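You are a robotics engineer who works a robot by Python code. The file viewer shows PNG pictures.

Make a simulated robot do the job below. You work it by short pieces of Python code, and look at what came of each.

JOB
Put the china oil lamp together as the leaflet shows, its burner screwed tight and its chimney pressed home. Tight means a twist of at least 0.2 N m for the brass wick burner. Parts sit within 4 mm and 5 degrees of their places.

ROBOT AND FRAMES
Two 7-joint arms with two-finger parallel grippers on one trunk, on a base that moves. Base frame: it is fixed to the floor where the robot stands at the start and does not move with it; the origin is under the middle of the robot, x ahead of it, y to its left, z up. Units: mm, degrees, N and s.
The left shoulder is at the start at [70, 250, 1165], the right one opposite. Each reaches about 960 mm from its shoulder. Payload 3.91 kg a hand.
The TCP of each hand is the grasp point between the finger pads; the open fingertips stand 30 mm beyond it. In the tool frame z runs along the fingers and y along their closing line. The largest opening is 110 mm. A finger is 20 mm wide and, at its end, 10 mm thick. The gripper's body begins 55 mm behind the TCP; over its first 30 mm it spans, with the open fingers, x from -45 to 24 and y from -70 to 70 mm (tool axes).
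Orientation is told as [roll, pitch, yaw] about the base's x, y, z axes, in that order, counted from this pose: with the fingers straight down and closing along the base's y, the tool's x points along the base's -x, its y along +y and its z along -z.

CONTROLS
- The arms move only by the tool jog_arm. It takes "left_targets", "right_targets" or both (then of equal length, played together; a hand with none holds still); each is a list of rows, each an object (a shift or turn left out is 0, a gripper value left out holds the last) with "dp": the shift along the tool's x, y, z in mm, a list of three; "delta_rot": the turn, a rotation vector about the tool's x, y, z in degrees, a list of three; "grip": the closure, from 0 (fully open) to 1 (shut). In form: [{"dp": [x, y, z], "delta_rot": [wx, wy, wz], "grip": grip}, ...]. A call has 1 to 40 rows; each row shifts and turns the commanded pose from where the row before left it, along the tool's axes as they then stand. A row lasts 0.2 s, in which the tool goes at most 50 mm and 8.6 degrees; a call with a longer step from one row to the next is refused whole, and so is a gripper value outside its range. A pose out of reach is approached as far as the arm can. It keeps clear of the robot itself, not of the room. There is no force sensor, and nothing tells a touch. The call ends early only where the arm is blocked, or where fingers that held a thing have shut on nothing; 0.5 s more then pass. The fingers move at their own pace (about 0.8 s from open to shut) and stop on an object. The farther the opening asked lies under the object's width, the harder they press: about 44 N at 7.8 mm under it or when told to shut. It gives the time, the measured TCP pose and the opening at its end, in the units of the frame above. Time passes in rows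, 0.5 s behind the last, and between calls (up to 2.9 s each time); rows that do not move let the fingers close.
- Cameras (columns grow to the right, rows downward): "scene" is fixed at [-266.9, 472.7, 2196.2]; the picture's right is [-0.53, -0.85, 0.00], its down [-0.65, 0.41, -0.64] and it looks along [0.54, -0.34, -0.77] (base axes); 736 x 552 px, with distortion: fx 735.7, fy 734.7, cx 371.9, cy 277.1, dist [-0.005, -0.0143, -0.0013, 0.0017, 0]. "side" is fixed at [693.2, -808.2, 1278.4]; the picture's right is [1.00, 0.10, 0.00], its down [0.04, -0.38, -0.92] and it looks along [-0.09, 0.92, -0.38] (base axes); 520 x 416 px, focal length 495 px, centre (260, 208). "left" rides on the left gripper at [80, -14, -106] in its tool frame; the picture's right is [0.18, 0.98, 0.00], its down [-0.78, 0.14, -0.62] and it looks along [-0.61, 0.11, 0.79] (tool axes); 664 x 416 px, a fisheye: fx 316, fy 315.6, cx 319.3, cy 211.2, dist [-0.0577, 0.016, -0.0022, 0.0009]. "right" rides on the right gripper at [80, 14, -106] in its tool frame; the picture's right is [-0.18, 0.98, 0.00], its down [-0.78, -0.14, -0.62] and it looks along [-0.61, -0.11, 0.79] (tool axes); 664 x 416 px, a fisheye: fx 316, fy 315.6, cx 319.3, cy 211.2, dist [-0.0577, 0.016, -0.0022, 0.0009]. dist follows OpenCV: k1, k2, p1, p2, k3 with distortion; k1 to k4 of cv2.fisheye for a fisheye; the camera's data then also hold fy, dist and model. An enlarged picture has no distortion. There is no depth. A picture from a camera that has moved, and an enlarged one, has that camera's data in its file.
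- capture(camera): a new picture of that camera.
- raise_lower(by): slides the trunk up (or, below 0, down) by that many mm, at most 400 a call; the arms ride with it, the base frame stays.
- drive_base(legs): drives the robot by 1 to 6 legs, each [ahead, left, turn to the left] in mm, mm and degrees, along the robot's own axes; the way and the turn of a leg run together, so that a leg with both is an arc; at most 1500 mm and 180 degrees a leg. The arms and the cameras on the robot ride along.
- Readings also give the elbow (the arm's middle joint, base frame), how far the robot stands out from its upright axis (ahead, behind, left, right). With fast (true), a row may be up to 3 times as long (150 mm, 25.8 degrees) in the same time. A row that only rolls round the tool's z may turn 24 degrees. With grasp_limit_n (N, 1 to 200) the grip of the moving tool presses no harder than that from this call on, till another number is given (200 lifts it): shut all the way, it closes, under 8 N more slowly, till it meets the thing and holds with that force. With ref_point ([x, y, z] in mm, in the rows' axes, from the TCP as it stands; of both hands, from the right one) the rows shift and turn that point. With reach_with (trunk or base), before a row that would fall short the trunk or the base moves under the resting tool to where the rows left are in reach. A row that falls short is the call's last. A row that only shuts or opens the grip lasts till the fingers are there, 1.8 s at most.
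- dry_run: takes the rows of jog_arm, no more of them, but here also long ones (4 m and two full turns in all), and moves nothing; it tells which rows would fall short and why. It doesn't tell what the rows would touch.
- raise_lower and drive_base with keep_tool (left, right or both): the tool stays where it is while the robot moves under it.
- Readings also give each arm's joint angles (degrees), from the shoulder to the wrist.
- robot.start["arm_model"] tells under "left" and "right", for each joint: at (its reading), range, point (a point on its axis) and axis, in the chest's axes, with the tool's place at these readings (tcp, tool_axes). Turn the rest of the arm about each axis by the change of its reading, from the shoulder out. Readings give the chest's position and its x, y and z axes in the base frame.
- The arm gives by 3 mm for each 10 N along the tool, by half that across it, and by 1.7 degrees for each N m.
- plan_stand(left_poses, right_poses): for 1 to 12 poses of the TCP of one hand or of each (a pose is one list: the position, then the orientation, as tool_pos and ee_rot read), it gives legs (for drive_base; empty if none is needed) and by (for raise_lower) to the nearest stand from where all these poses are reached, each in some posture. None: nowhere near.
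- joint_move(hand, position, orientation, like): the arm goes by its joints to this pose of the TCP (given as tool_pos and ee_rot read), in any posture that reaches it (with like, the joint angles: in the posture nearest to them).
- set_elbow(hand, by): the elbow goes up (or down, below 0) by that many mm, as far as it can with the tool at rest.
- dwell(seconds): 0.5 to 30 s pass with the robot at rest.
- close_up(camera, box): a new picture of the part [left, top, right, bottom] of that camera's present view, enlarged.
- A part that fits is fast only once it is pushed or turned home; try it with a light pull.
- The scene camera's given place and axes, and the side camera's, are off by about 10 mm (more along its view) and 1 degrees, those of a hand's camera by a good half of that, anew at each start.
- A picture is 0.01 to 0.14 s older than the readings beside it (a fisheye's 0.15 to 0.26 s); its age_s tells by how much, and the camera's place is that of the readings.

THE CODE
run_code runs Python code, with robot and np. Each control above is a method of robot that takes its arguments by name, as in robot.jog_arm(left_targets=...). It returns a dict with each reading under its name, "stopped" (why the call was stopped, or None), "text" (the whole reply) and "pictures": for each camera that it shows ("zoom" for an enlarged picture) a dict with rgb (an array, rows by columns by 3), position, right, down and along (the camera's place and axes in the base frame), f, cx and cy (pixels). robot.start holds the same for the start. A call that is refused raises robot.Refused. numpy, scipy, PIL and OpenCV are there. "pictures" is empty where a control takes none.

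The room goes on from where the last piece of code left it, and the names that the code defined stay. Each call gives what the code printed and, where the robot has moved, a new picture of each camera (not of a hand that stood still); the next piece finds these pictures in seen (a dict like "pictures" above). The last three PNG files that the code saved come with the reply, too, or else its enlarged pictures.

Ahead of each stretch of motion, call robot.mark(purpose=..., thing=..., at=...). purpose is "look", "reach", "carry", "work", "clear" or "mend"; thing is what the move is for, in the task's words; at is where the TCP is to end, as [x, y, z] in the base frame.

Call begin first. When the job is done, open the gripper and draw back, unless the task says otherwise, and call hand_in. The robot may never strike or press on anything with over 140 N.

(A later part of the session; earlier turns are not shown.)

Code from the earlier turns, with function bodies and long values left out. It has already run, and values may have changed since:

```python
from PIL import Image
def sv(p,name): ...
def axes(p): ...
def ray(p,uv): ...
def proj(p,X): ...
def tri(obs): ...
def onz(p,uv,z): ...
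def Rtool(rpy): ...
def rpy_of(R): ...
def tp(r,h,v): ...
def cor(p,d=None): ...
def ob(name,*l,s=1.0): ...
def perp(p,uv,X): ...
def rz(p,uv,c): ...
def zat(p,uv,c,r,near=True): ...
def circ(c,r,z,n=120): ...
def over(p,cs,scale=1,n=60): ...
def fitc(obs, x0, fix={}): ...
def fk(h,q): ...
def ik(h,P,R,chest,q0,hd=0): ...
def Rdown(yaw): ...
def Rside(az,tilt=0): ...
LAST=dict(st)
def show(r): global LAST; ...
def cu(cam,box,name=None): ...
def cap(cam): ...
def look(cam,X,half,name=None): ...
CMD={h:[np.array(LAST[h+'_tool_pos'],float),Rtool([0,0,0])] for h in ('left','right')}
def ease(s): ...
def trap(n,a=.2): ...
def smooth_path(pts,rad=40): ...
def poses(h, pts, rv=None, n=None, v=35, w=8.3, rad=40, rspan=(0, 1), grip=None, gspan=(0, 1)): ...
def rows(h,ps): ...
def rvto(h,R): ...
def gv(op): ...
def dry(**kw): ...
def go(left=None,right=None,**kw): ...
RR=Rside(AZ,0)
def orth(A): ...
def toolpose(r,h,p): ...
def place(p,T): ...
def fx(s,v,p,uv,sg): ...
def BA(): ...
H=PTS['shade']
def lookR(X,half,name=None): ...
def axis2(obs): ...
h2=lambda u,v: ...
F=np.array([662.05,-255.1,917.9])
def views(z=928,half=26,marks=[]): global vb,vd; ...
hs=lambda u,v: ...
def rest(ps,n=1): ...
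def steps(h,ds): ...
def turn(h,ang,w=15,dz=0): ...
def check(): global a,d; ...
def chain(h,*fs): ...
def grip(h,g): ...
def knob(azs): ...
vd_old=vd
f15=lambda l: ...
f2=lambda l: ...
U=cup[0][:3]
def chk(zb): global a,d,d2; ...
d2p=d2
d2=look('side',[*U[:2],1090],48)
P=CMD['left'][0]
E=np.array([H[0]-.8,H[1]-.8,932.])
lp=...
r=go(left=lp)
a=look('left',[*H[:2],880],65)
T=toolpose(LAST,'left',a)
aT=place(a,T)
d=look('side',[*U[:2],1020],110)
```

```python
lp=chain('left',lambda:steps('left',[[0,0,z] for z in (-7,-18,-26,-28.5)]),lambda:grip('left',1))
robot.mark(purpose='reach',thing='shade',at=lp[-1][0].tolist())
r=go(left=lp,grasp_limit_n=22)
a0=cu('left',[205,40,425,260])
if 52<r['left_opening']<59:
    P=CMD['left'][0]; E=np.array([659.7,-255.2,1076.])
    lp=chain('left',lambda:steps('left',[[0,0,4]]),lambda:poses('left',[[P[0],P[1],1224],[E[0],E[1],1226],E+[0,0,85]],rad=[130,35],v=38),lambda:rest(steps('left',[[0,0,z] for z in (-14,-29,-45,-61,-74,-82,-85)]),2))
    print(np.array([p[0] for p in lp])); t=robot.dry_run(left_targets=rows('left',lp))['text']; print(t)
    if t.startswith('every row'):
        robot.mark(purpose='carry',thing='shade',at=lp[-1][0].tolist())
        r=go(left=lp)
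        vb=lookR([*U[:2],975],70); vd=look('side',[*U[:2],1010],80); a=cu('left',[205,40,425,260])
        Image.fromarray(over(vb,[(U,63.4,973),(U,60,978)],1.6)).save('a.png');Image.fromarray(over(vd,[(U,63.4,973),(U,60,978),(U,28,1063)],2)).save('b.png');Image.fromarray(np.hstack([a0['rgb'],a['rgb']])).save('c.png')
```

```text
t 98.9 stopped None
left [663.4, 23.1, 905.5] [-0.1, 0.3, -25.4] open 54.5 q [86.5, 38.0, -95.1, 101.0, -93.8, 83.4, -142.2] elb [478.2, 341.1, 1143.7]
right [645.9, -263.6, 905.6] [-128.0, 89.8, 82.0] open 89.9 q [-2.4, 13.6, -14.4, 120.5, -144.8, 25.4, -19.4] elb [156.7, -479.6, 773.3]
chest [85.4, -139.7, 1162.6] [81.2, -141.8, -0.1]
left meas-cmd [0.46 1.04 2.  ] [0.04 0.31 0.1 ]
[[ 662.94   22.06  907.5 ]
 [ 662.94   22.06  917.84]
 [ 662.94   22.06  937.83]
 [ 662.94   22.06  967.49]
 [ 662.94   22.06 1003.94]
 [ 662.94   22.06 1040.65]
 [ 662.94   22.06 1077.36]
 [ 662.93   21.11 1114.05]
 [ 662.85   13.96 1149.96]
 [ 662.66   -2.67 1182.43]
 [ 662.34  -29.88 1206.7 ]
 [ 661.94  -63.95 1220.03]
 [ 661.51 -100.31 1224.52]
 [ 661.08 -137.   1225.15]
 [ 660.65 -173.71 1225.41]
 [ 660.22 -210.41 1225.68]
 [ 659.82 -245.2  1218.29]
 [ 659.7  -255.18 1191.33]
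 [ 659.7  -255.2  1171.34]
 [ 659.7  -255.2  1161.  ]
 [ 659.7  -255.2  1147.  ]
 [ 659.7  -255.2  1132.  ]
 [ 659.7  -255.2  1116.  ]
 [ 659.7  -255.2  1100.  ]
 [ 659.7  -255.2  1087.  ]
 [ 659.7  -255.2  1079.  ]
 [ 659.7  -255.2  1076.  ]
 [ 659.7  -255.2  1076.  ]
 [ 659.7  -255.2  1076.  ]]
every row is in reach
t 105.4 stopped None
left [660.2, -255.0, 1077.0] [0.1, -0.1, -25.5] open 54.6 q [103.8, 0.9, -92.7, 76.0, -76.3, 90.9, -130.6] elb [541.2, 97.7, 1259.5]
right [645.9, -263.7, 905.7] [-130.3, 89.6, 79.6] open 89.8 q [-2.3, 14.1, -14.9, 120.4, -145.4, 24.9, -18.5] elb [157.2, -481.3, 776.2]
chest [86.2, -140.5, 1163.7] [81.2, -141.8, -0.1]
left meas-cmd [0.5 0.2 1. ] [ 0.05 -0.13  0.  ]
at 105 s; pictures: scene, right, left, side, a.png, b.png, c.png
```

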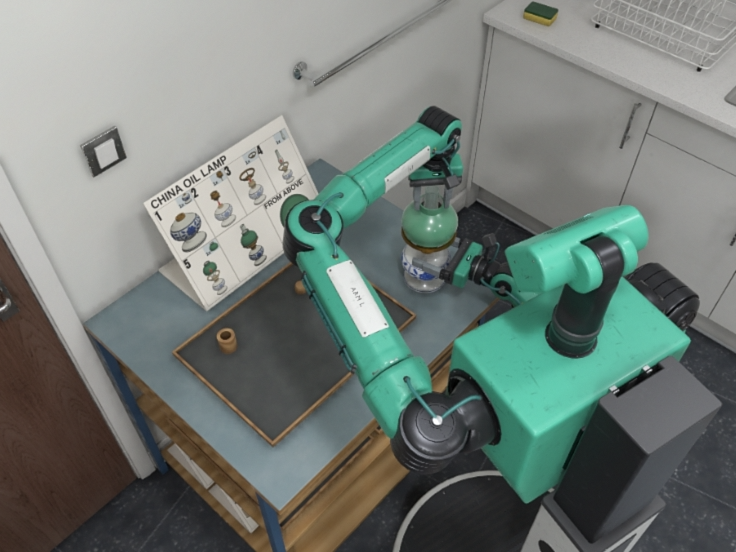

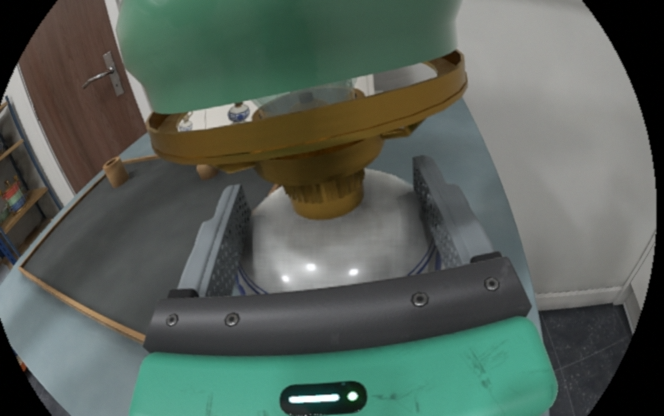

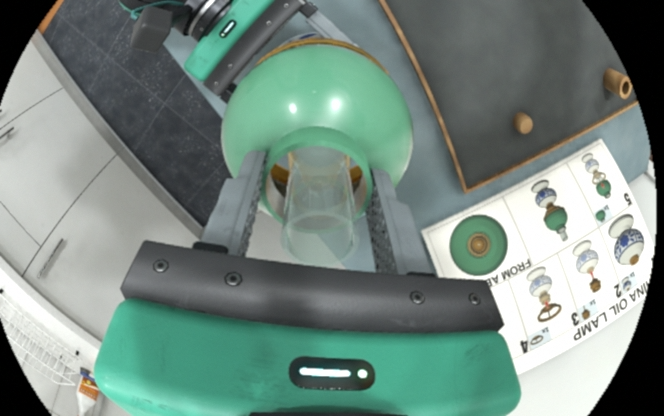

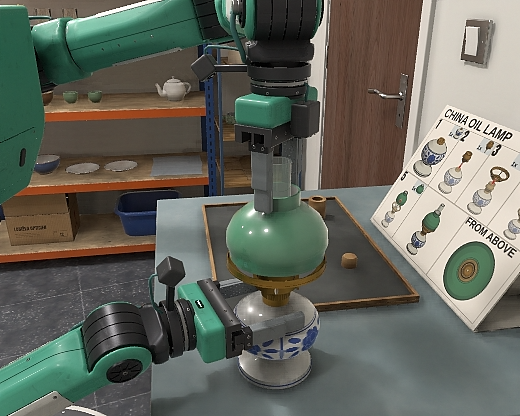

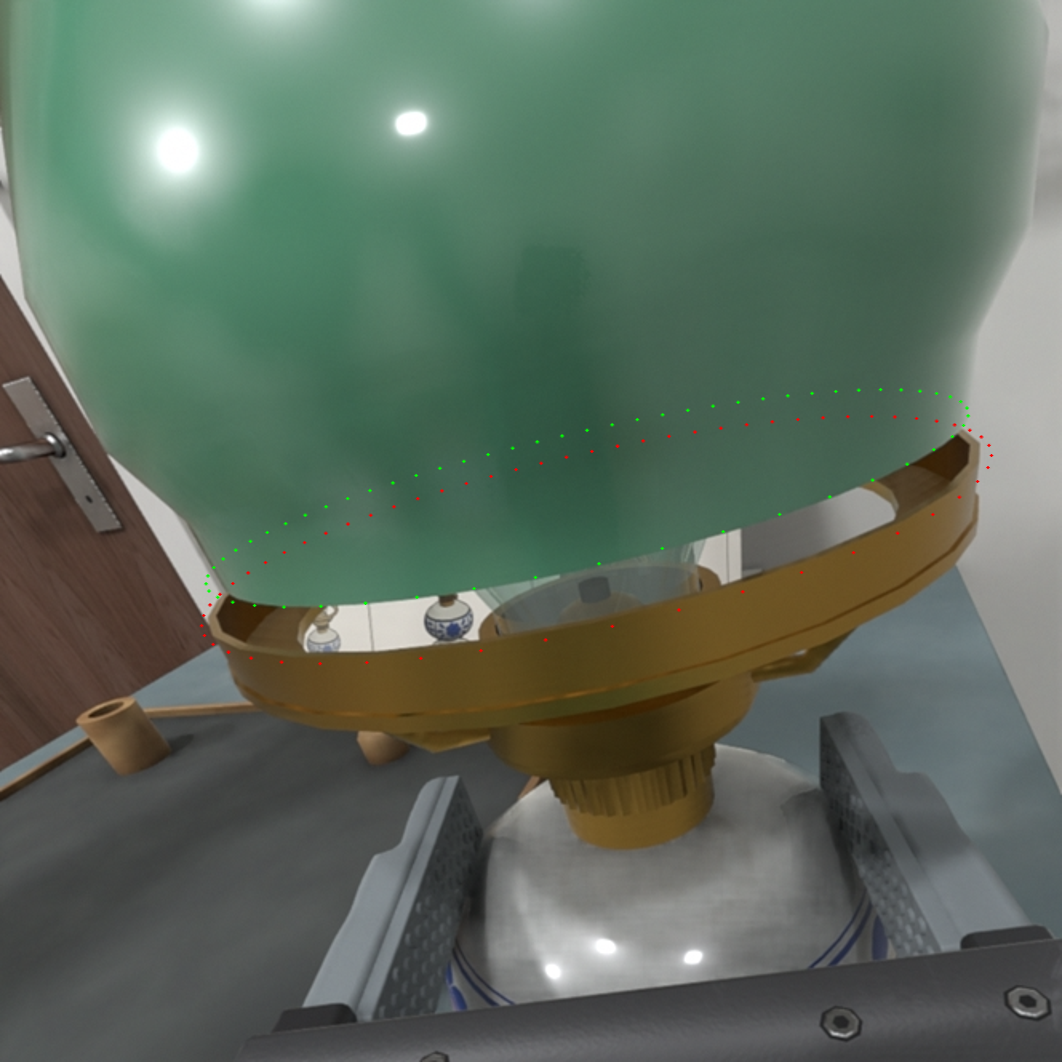

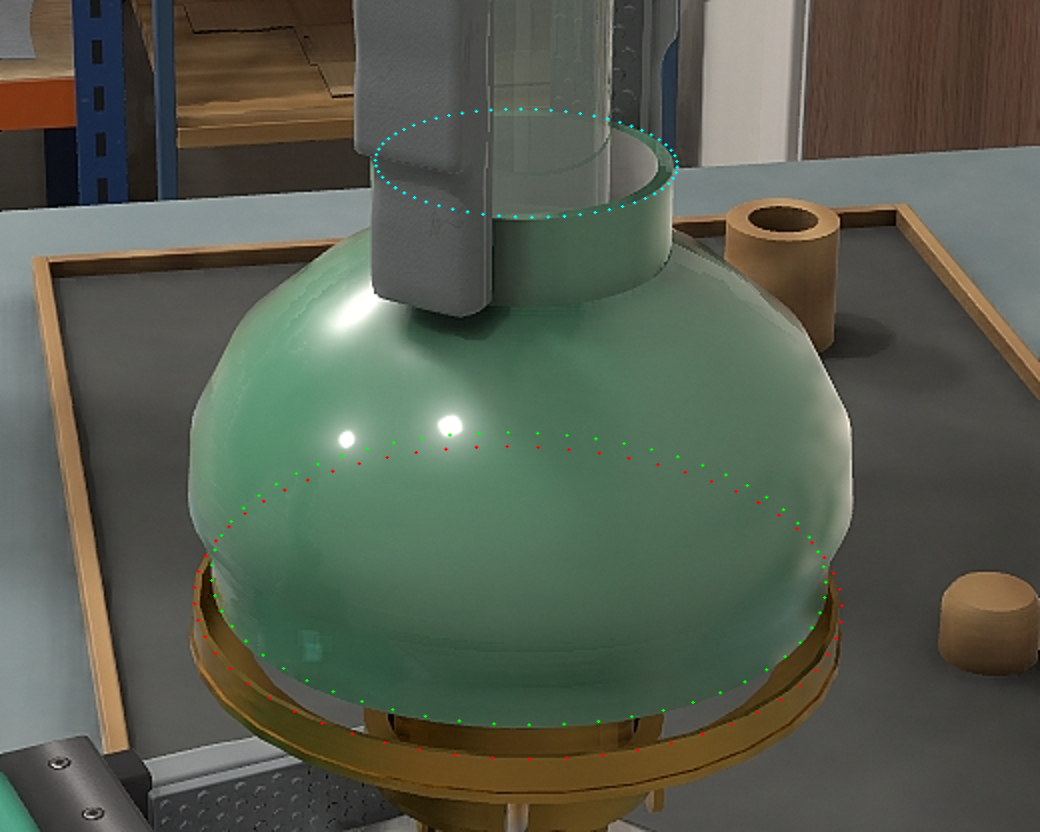

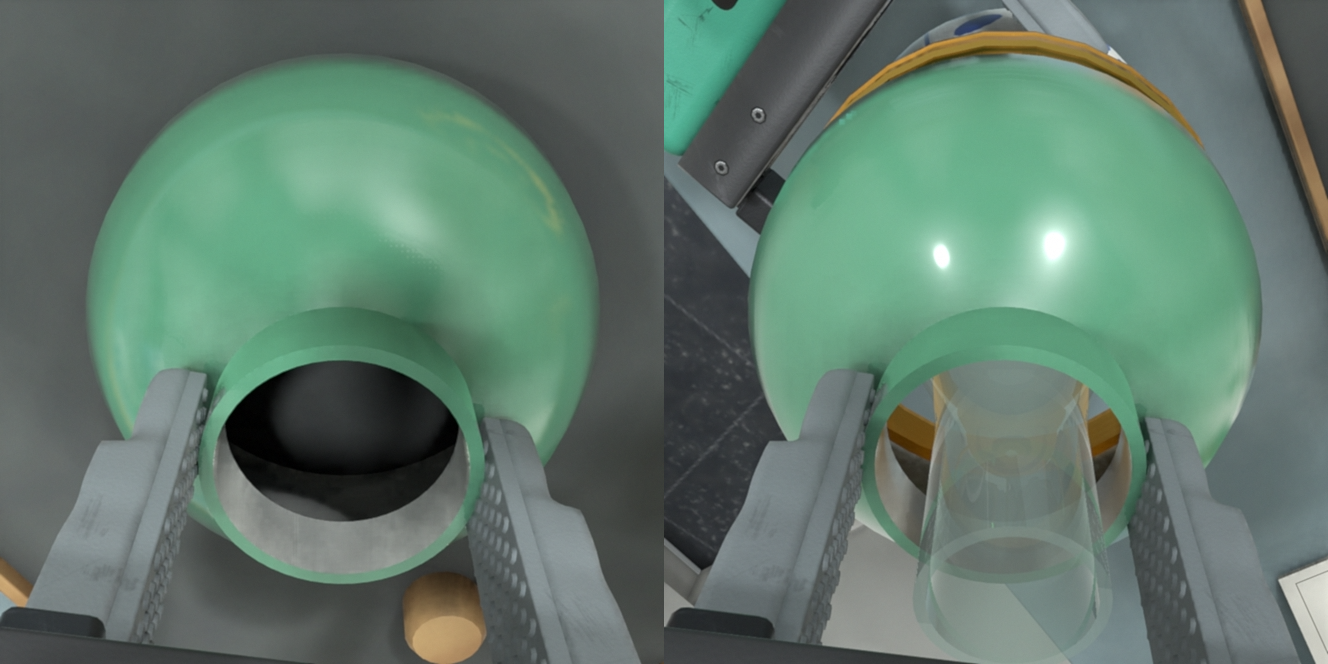

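```python
g=lambda u,v:(u/1.6,v/1.6)
c1=axis2([(vb,g(218,578),g(971,395)),(vd,h2(212,580),h2(828,588))]); c0=axis2([(vb,g(209,626),g(980,445)),(vd,h2(191,610),h2(841,618))]); print(c1,c0)
D=np.clip(c0[0]-c1[0],-1.6,1.6)*[.7,.9]; print(D)
lp=rest(steps('left',[[*D,z] for z in (-1.5,-4,-7,-9.5,-11)]),2)
robot.mark(purpose='carry',thing='shade',at=lp[-1][0].tolist())
r=go(left=lp)
vb=lookR([*U[:2],975],70); vd=look('side',[*U[:2],1010],80)
Image.fromarray(over(vb,[(U,63.4,973)],1.6)).save('a.png');Image.fromarray(over(vd,[(U,63.4,973),(U,28,1052)],2)).save('b.png')
```

```text
(array([ 661.08, -256.08]), [58.92, 60.02], array([-0.,  0.])) (array([ 660.33, -254.99]), [61.9, 63.69], array([-0., -0.]))
[-0.53  0.98]
t 106.9 stopped None
left [659.8, -254.6, 1067.6] [0.1, -0.1, -25.5] open 54.6 q [103.0, 1.2, -93.2, 76.8, -77.0, 90.1, -130.3] elb [543.1, 98.2, 1254.3]
right [645.9, -263.7, 905.7] [-129.6, 89.7, 80.4] open 89.8 q [-2.3, 14.1, -14.9, 120.4, -145.4, 24.9, -18.5] elb [157.2, -481.3, 776.2]
chest [86.2, -140.6, 1163.7] [81.2, -141.9, -0.1]
left meas-cmd [ 0.63 -0.38  2.6 ] [ 0.05 -0.13  0.  ]
at 107 s; pictures: scene, left, side, a.png, b.png
```

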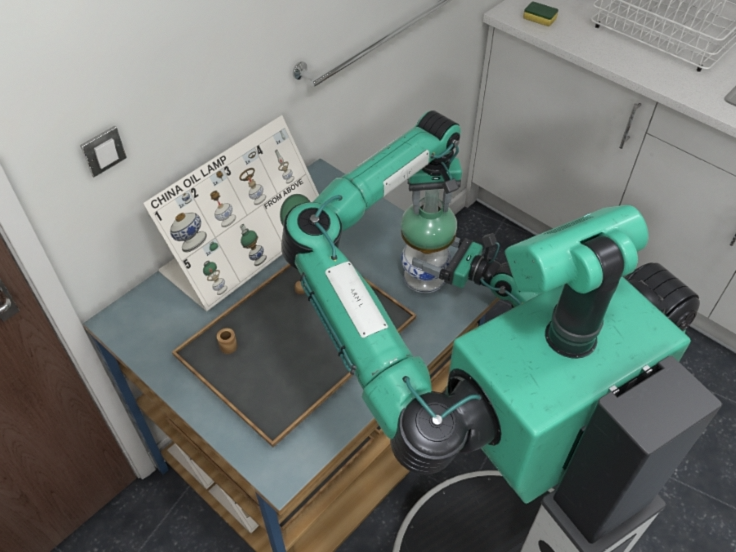

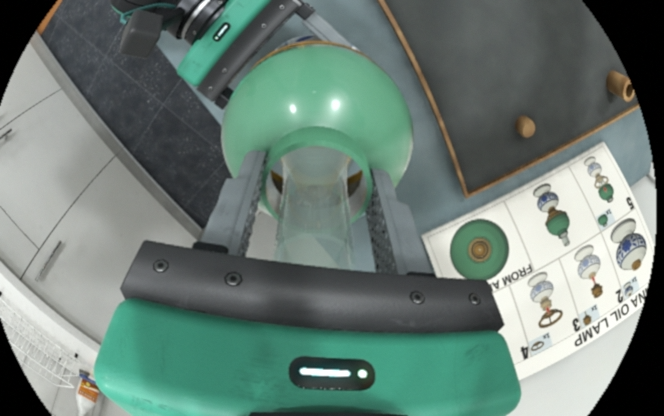

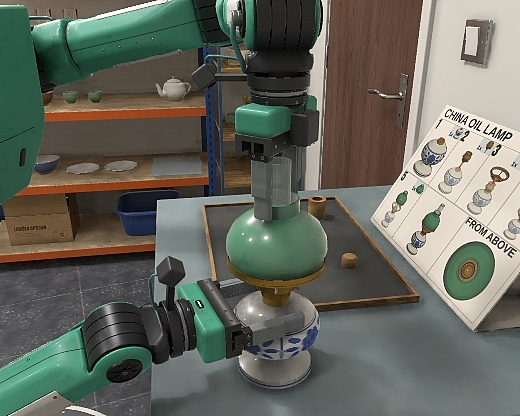

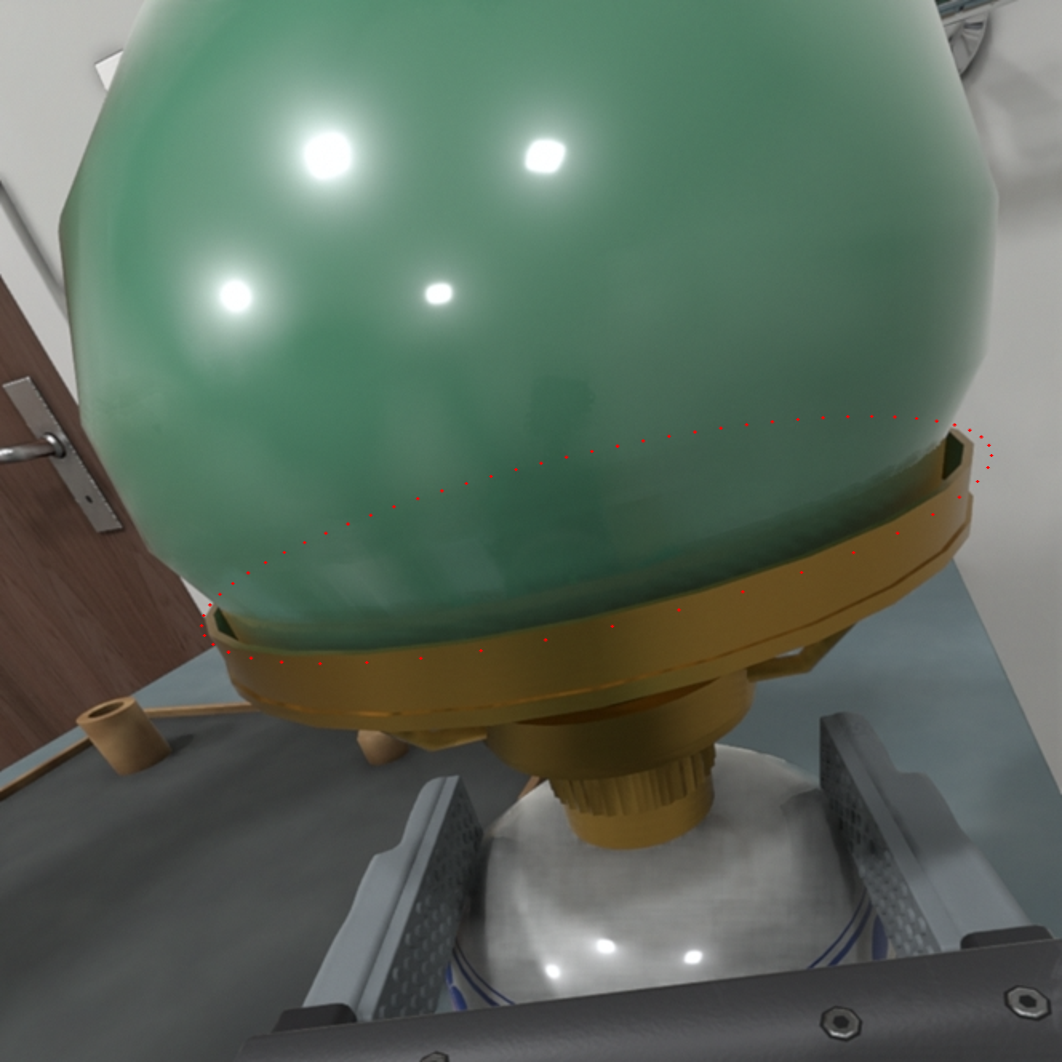

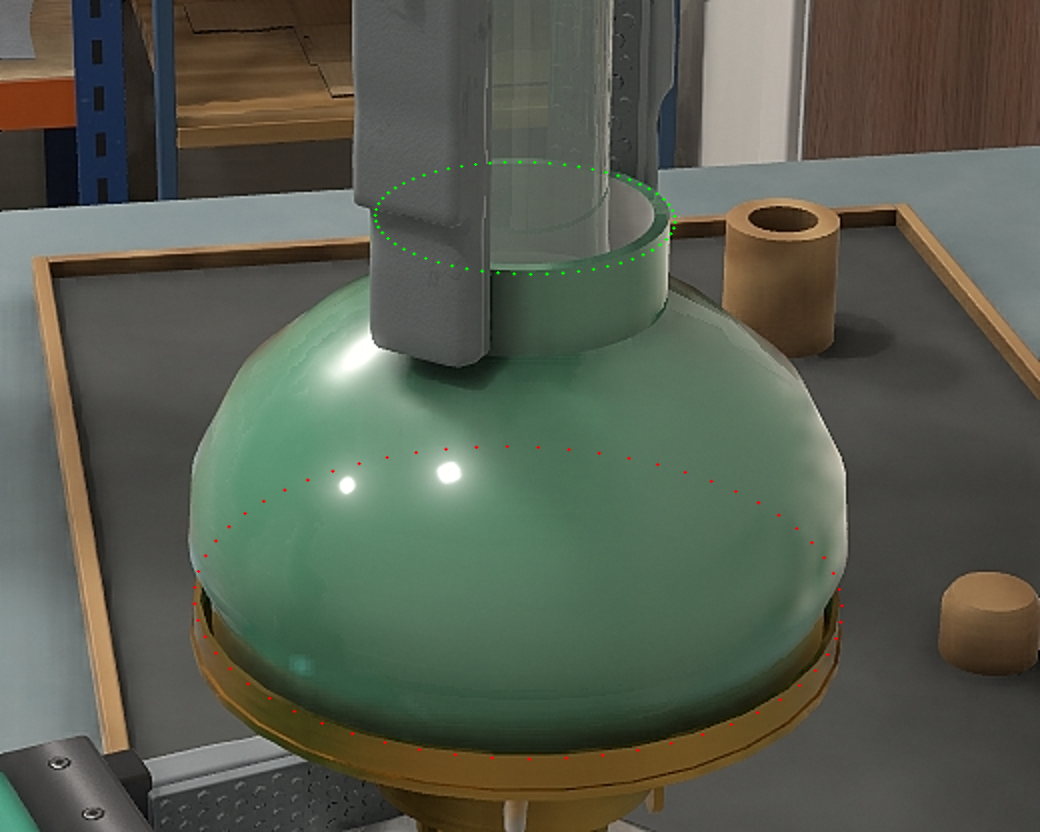

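```python
lp=chain('left',lambda:grip('left',gv(84)))
rp=grip('right',None)
P=CMD['left'][0]; Q=CMD['right'][0]
l2=poses('left',[P+[0,0,115],[590,-110,1190]],rad=30,v=28)
lp=lp+l2
rp=chain('right',lambda:grip('right',None),lambda:[[Q+[0,0,2.5],CMD['right'][1],0.0],[Q+[0,0,4],CMD['right'][1],None],[Q+[0,0,5],CMD['right'][1],None]],lambda:poses('right',[Q+[0,0,8]-70*RR[:,2],Q+[0,-25,20]-135*RR[:,2]],n=len(l2)-3))
t=robot.dry_run(left_targets=rows('left',lp),right_targets=rows('right',rp))['text'];print(t,np.array([p[0] for p in lp]))
if t.startswith('every row'):
    robot.mark(purpose='clear',thing='china oil lamp',at=lp[-1][0].tolist())
    r=go(left=rest(lp,2),right=rest(rp,2))
    b=look('right',[*U[:2],965],125); d=look('side',[*U[:2],955],160); d2=look('side',[*U[:2],1090],48)
    Image.fromarray(over(b,[],1.5)).save('a.png');Image.fromarray(over(d,[(U,63.4,973.5),(U,28,1052.5),(U,15.6,1099.5)],2)).save('b.png');Image.fromarray(over(d2,[(U,16,1098.7)],664/416)).save('c.png')
```

```text
every row is in reach [[ 659.17 -254.22 1065.  ]
 [ 659.17 -254.22 1074.24]
 [ 659.17 -254.22 1094.23]
 [ 659.17 -254.22 1120.  ]
 [ 659.17 -254.22 1145.79]
 [ 656.78 -249.23 1170.49]
 [ 647.13 -229.11 1181.64]
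 [ 636.   -205.91 1183.35]
 [ 624.87 -182.7  1184.96]
 [ 613.74 -159.5  1186.57]
 [ 602.61 -136.3  1188.18]
 [ 593.99 -118.32 1189.42]
 [ 590.   -110.   1190.  ]]
t 110.9 stopped None
left [591.3, -110.3, 1192.1] [0.1, 0.0, -25.5] open 83.5 q [112.9, 22.2, -85.3, 98.1, -67.0, 99.8, -126.7] elb [499.3, 242.5, 1313.3]
right [529.8, -357.9, 921.5] [-14.1, 89.6, -163.9] open 109.7 q [-23.8, 31.1, -3.3, 136.2, -133.7, 16.4, -17.9] elb [32.9, -595.5, 840.8]
chest [85.9, -140.5, 1164.2] [81.2, -141.9, -0.1]
left meas-cmd [ 1.3 -0.3  2.1] [ 0.09 -0.04 -0.  ]
right meas-cmd [-1.35 -2.45 -0.19] [-0.11  0.38  0.2 ]
at 111 s; pictures: scene, right, left, side, a.png, b.png, c.png
```

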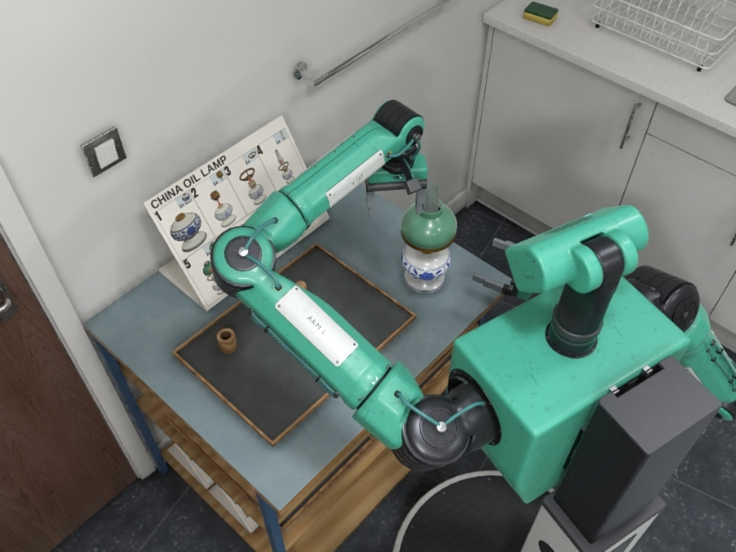

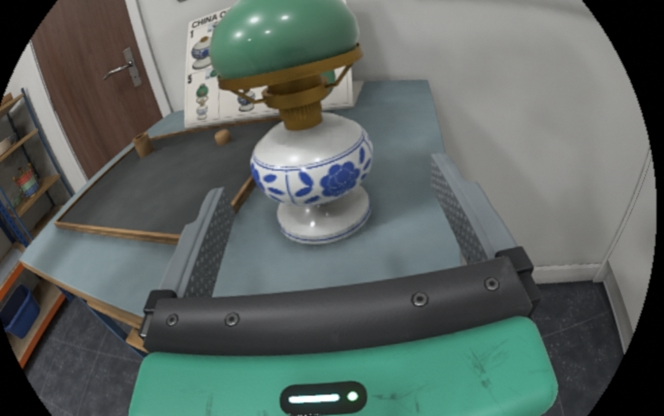

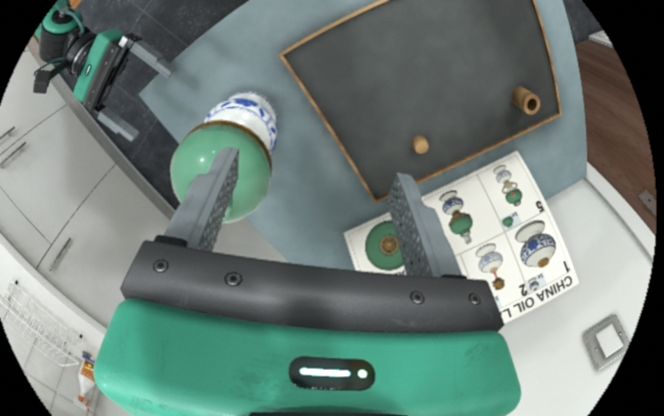

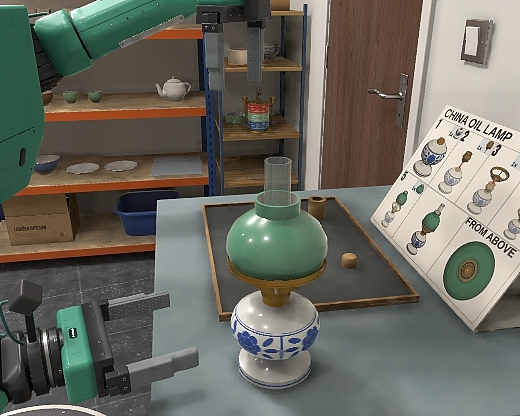

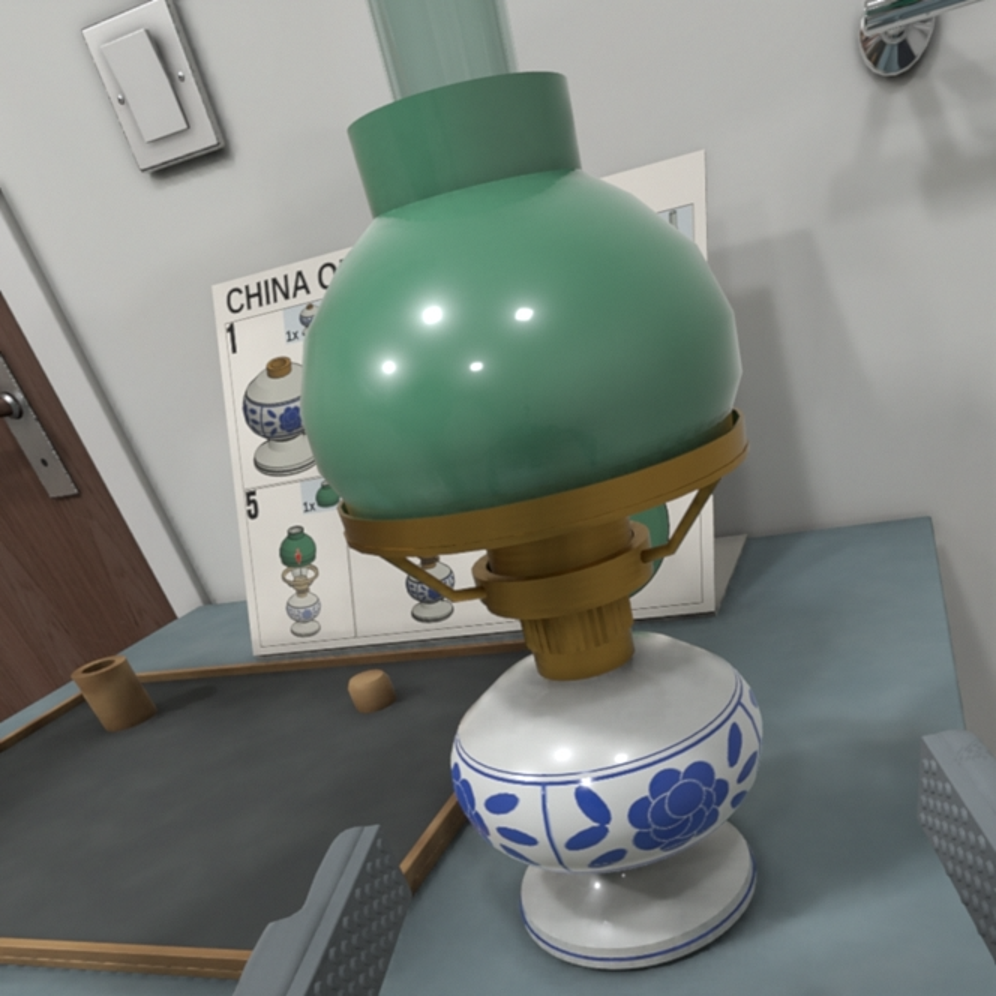

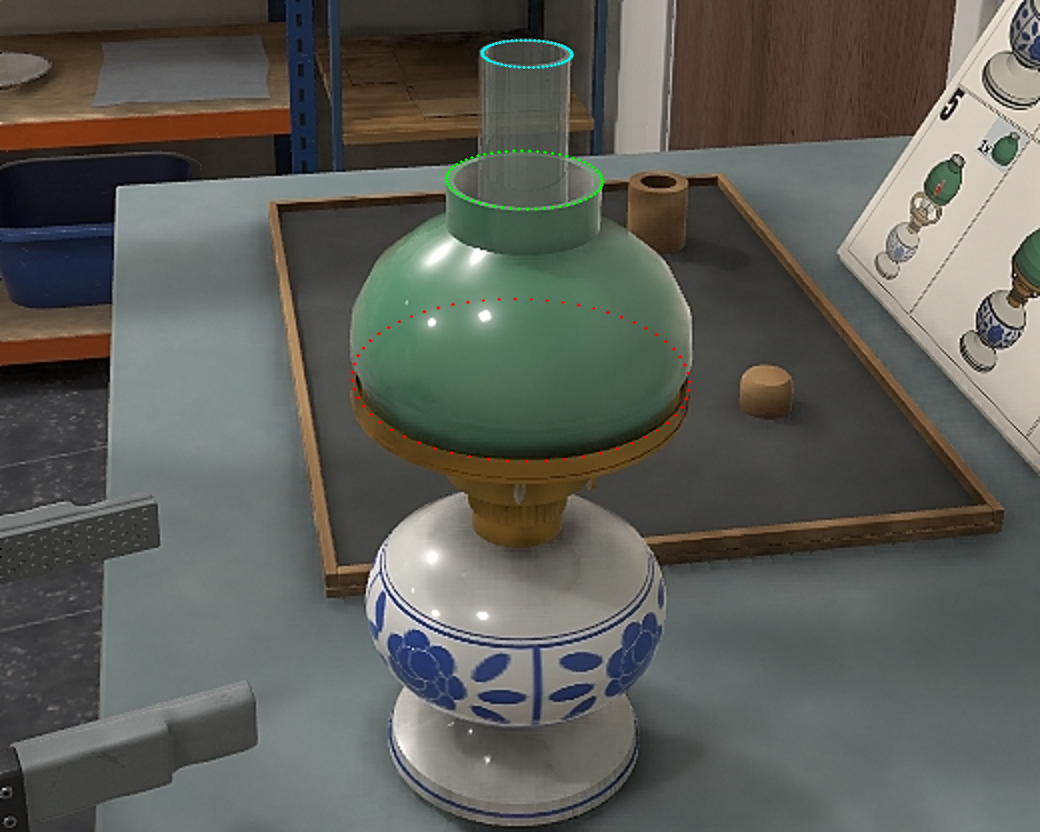

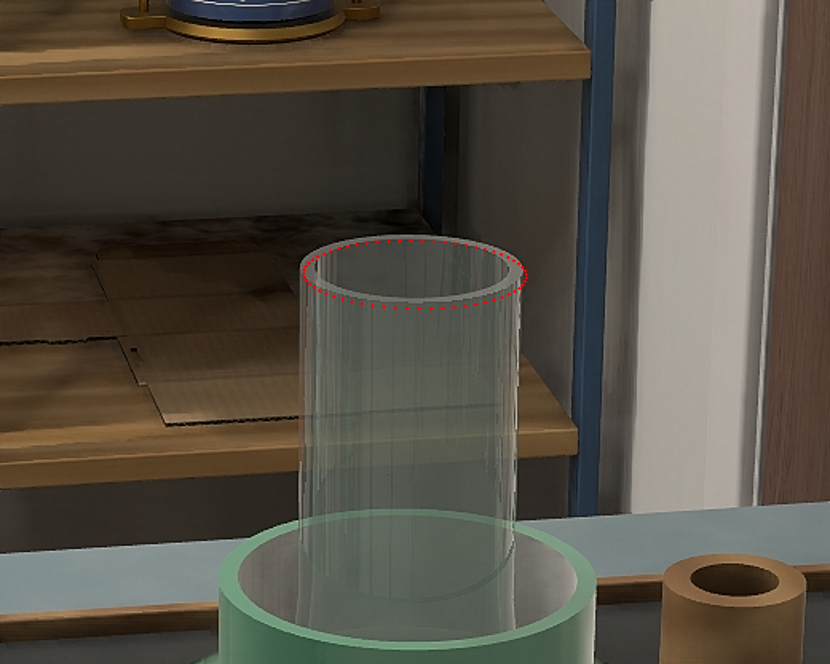

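```python
vd=look('side',[*F[:2],928],48)
Image.fromarray(np.hstack([over(vd_old,[],664/416)[:664],over(vd,[],664/416)[:664]])).save('a.png')
```

```text
at 111 s; pictures: a.png
```

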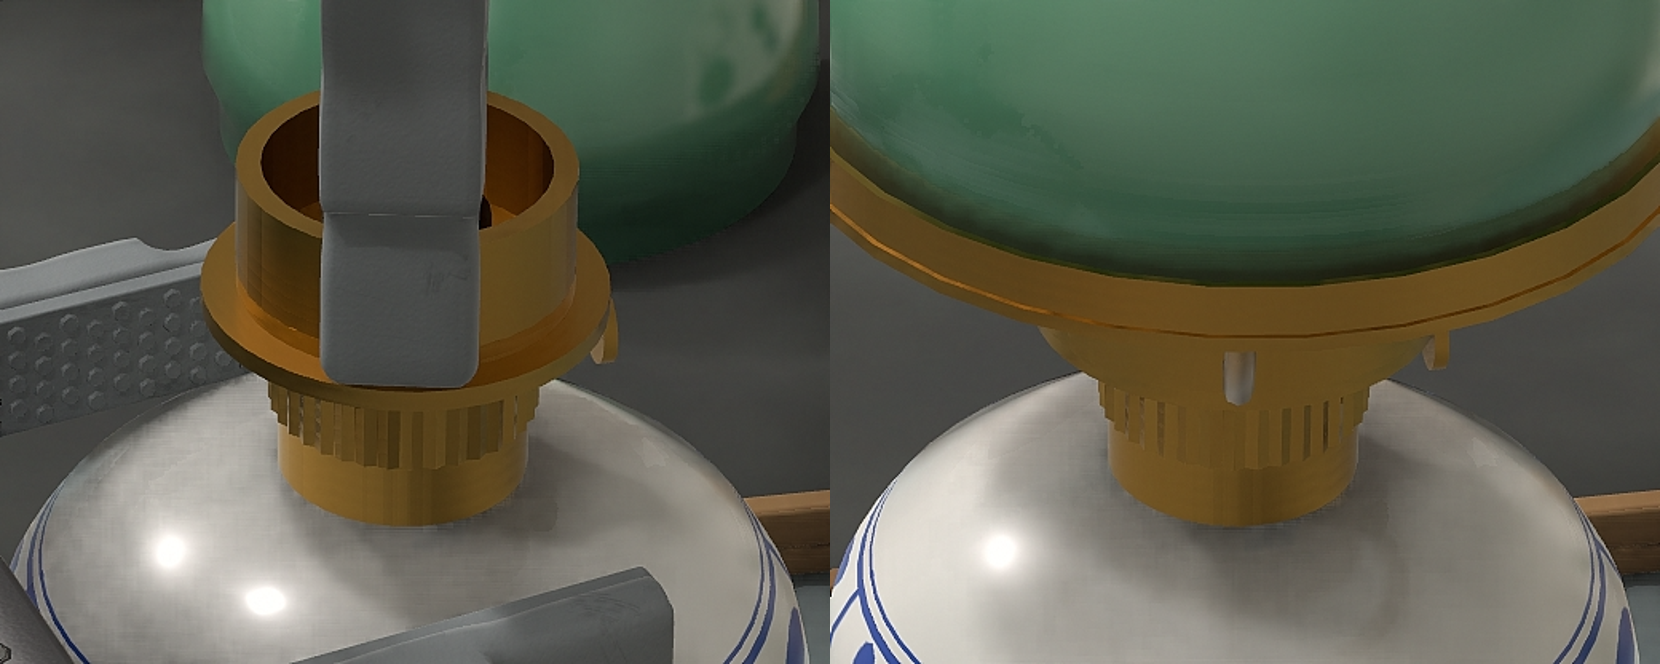

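Request:
hand_in()

```text
Handed in.
```

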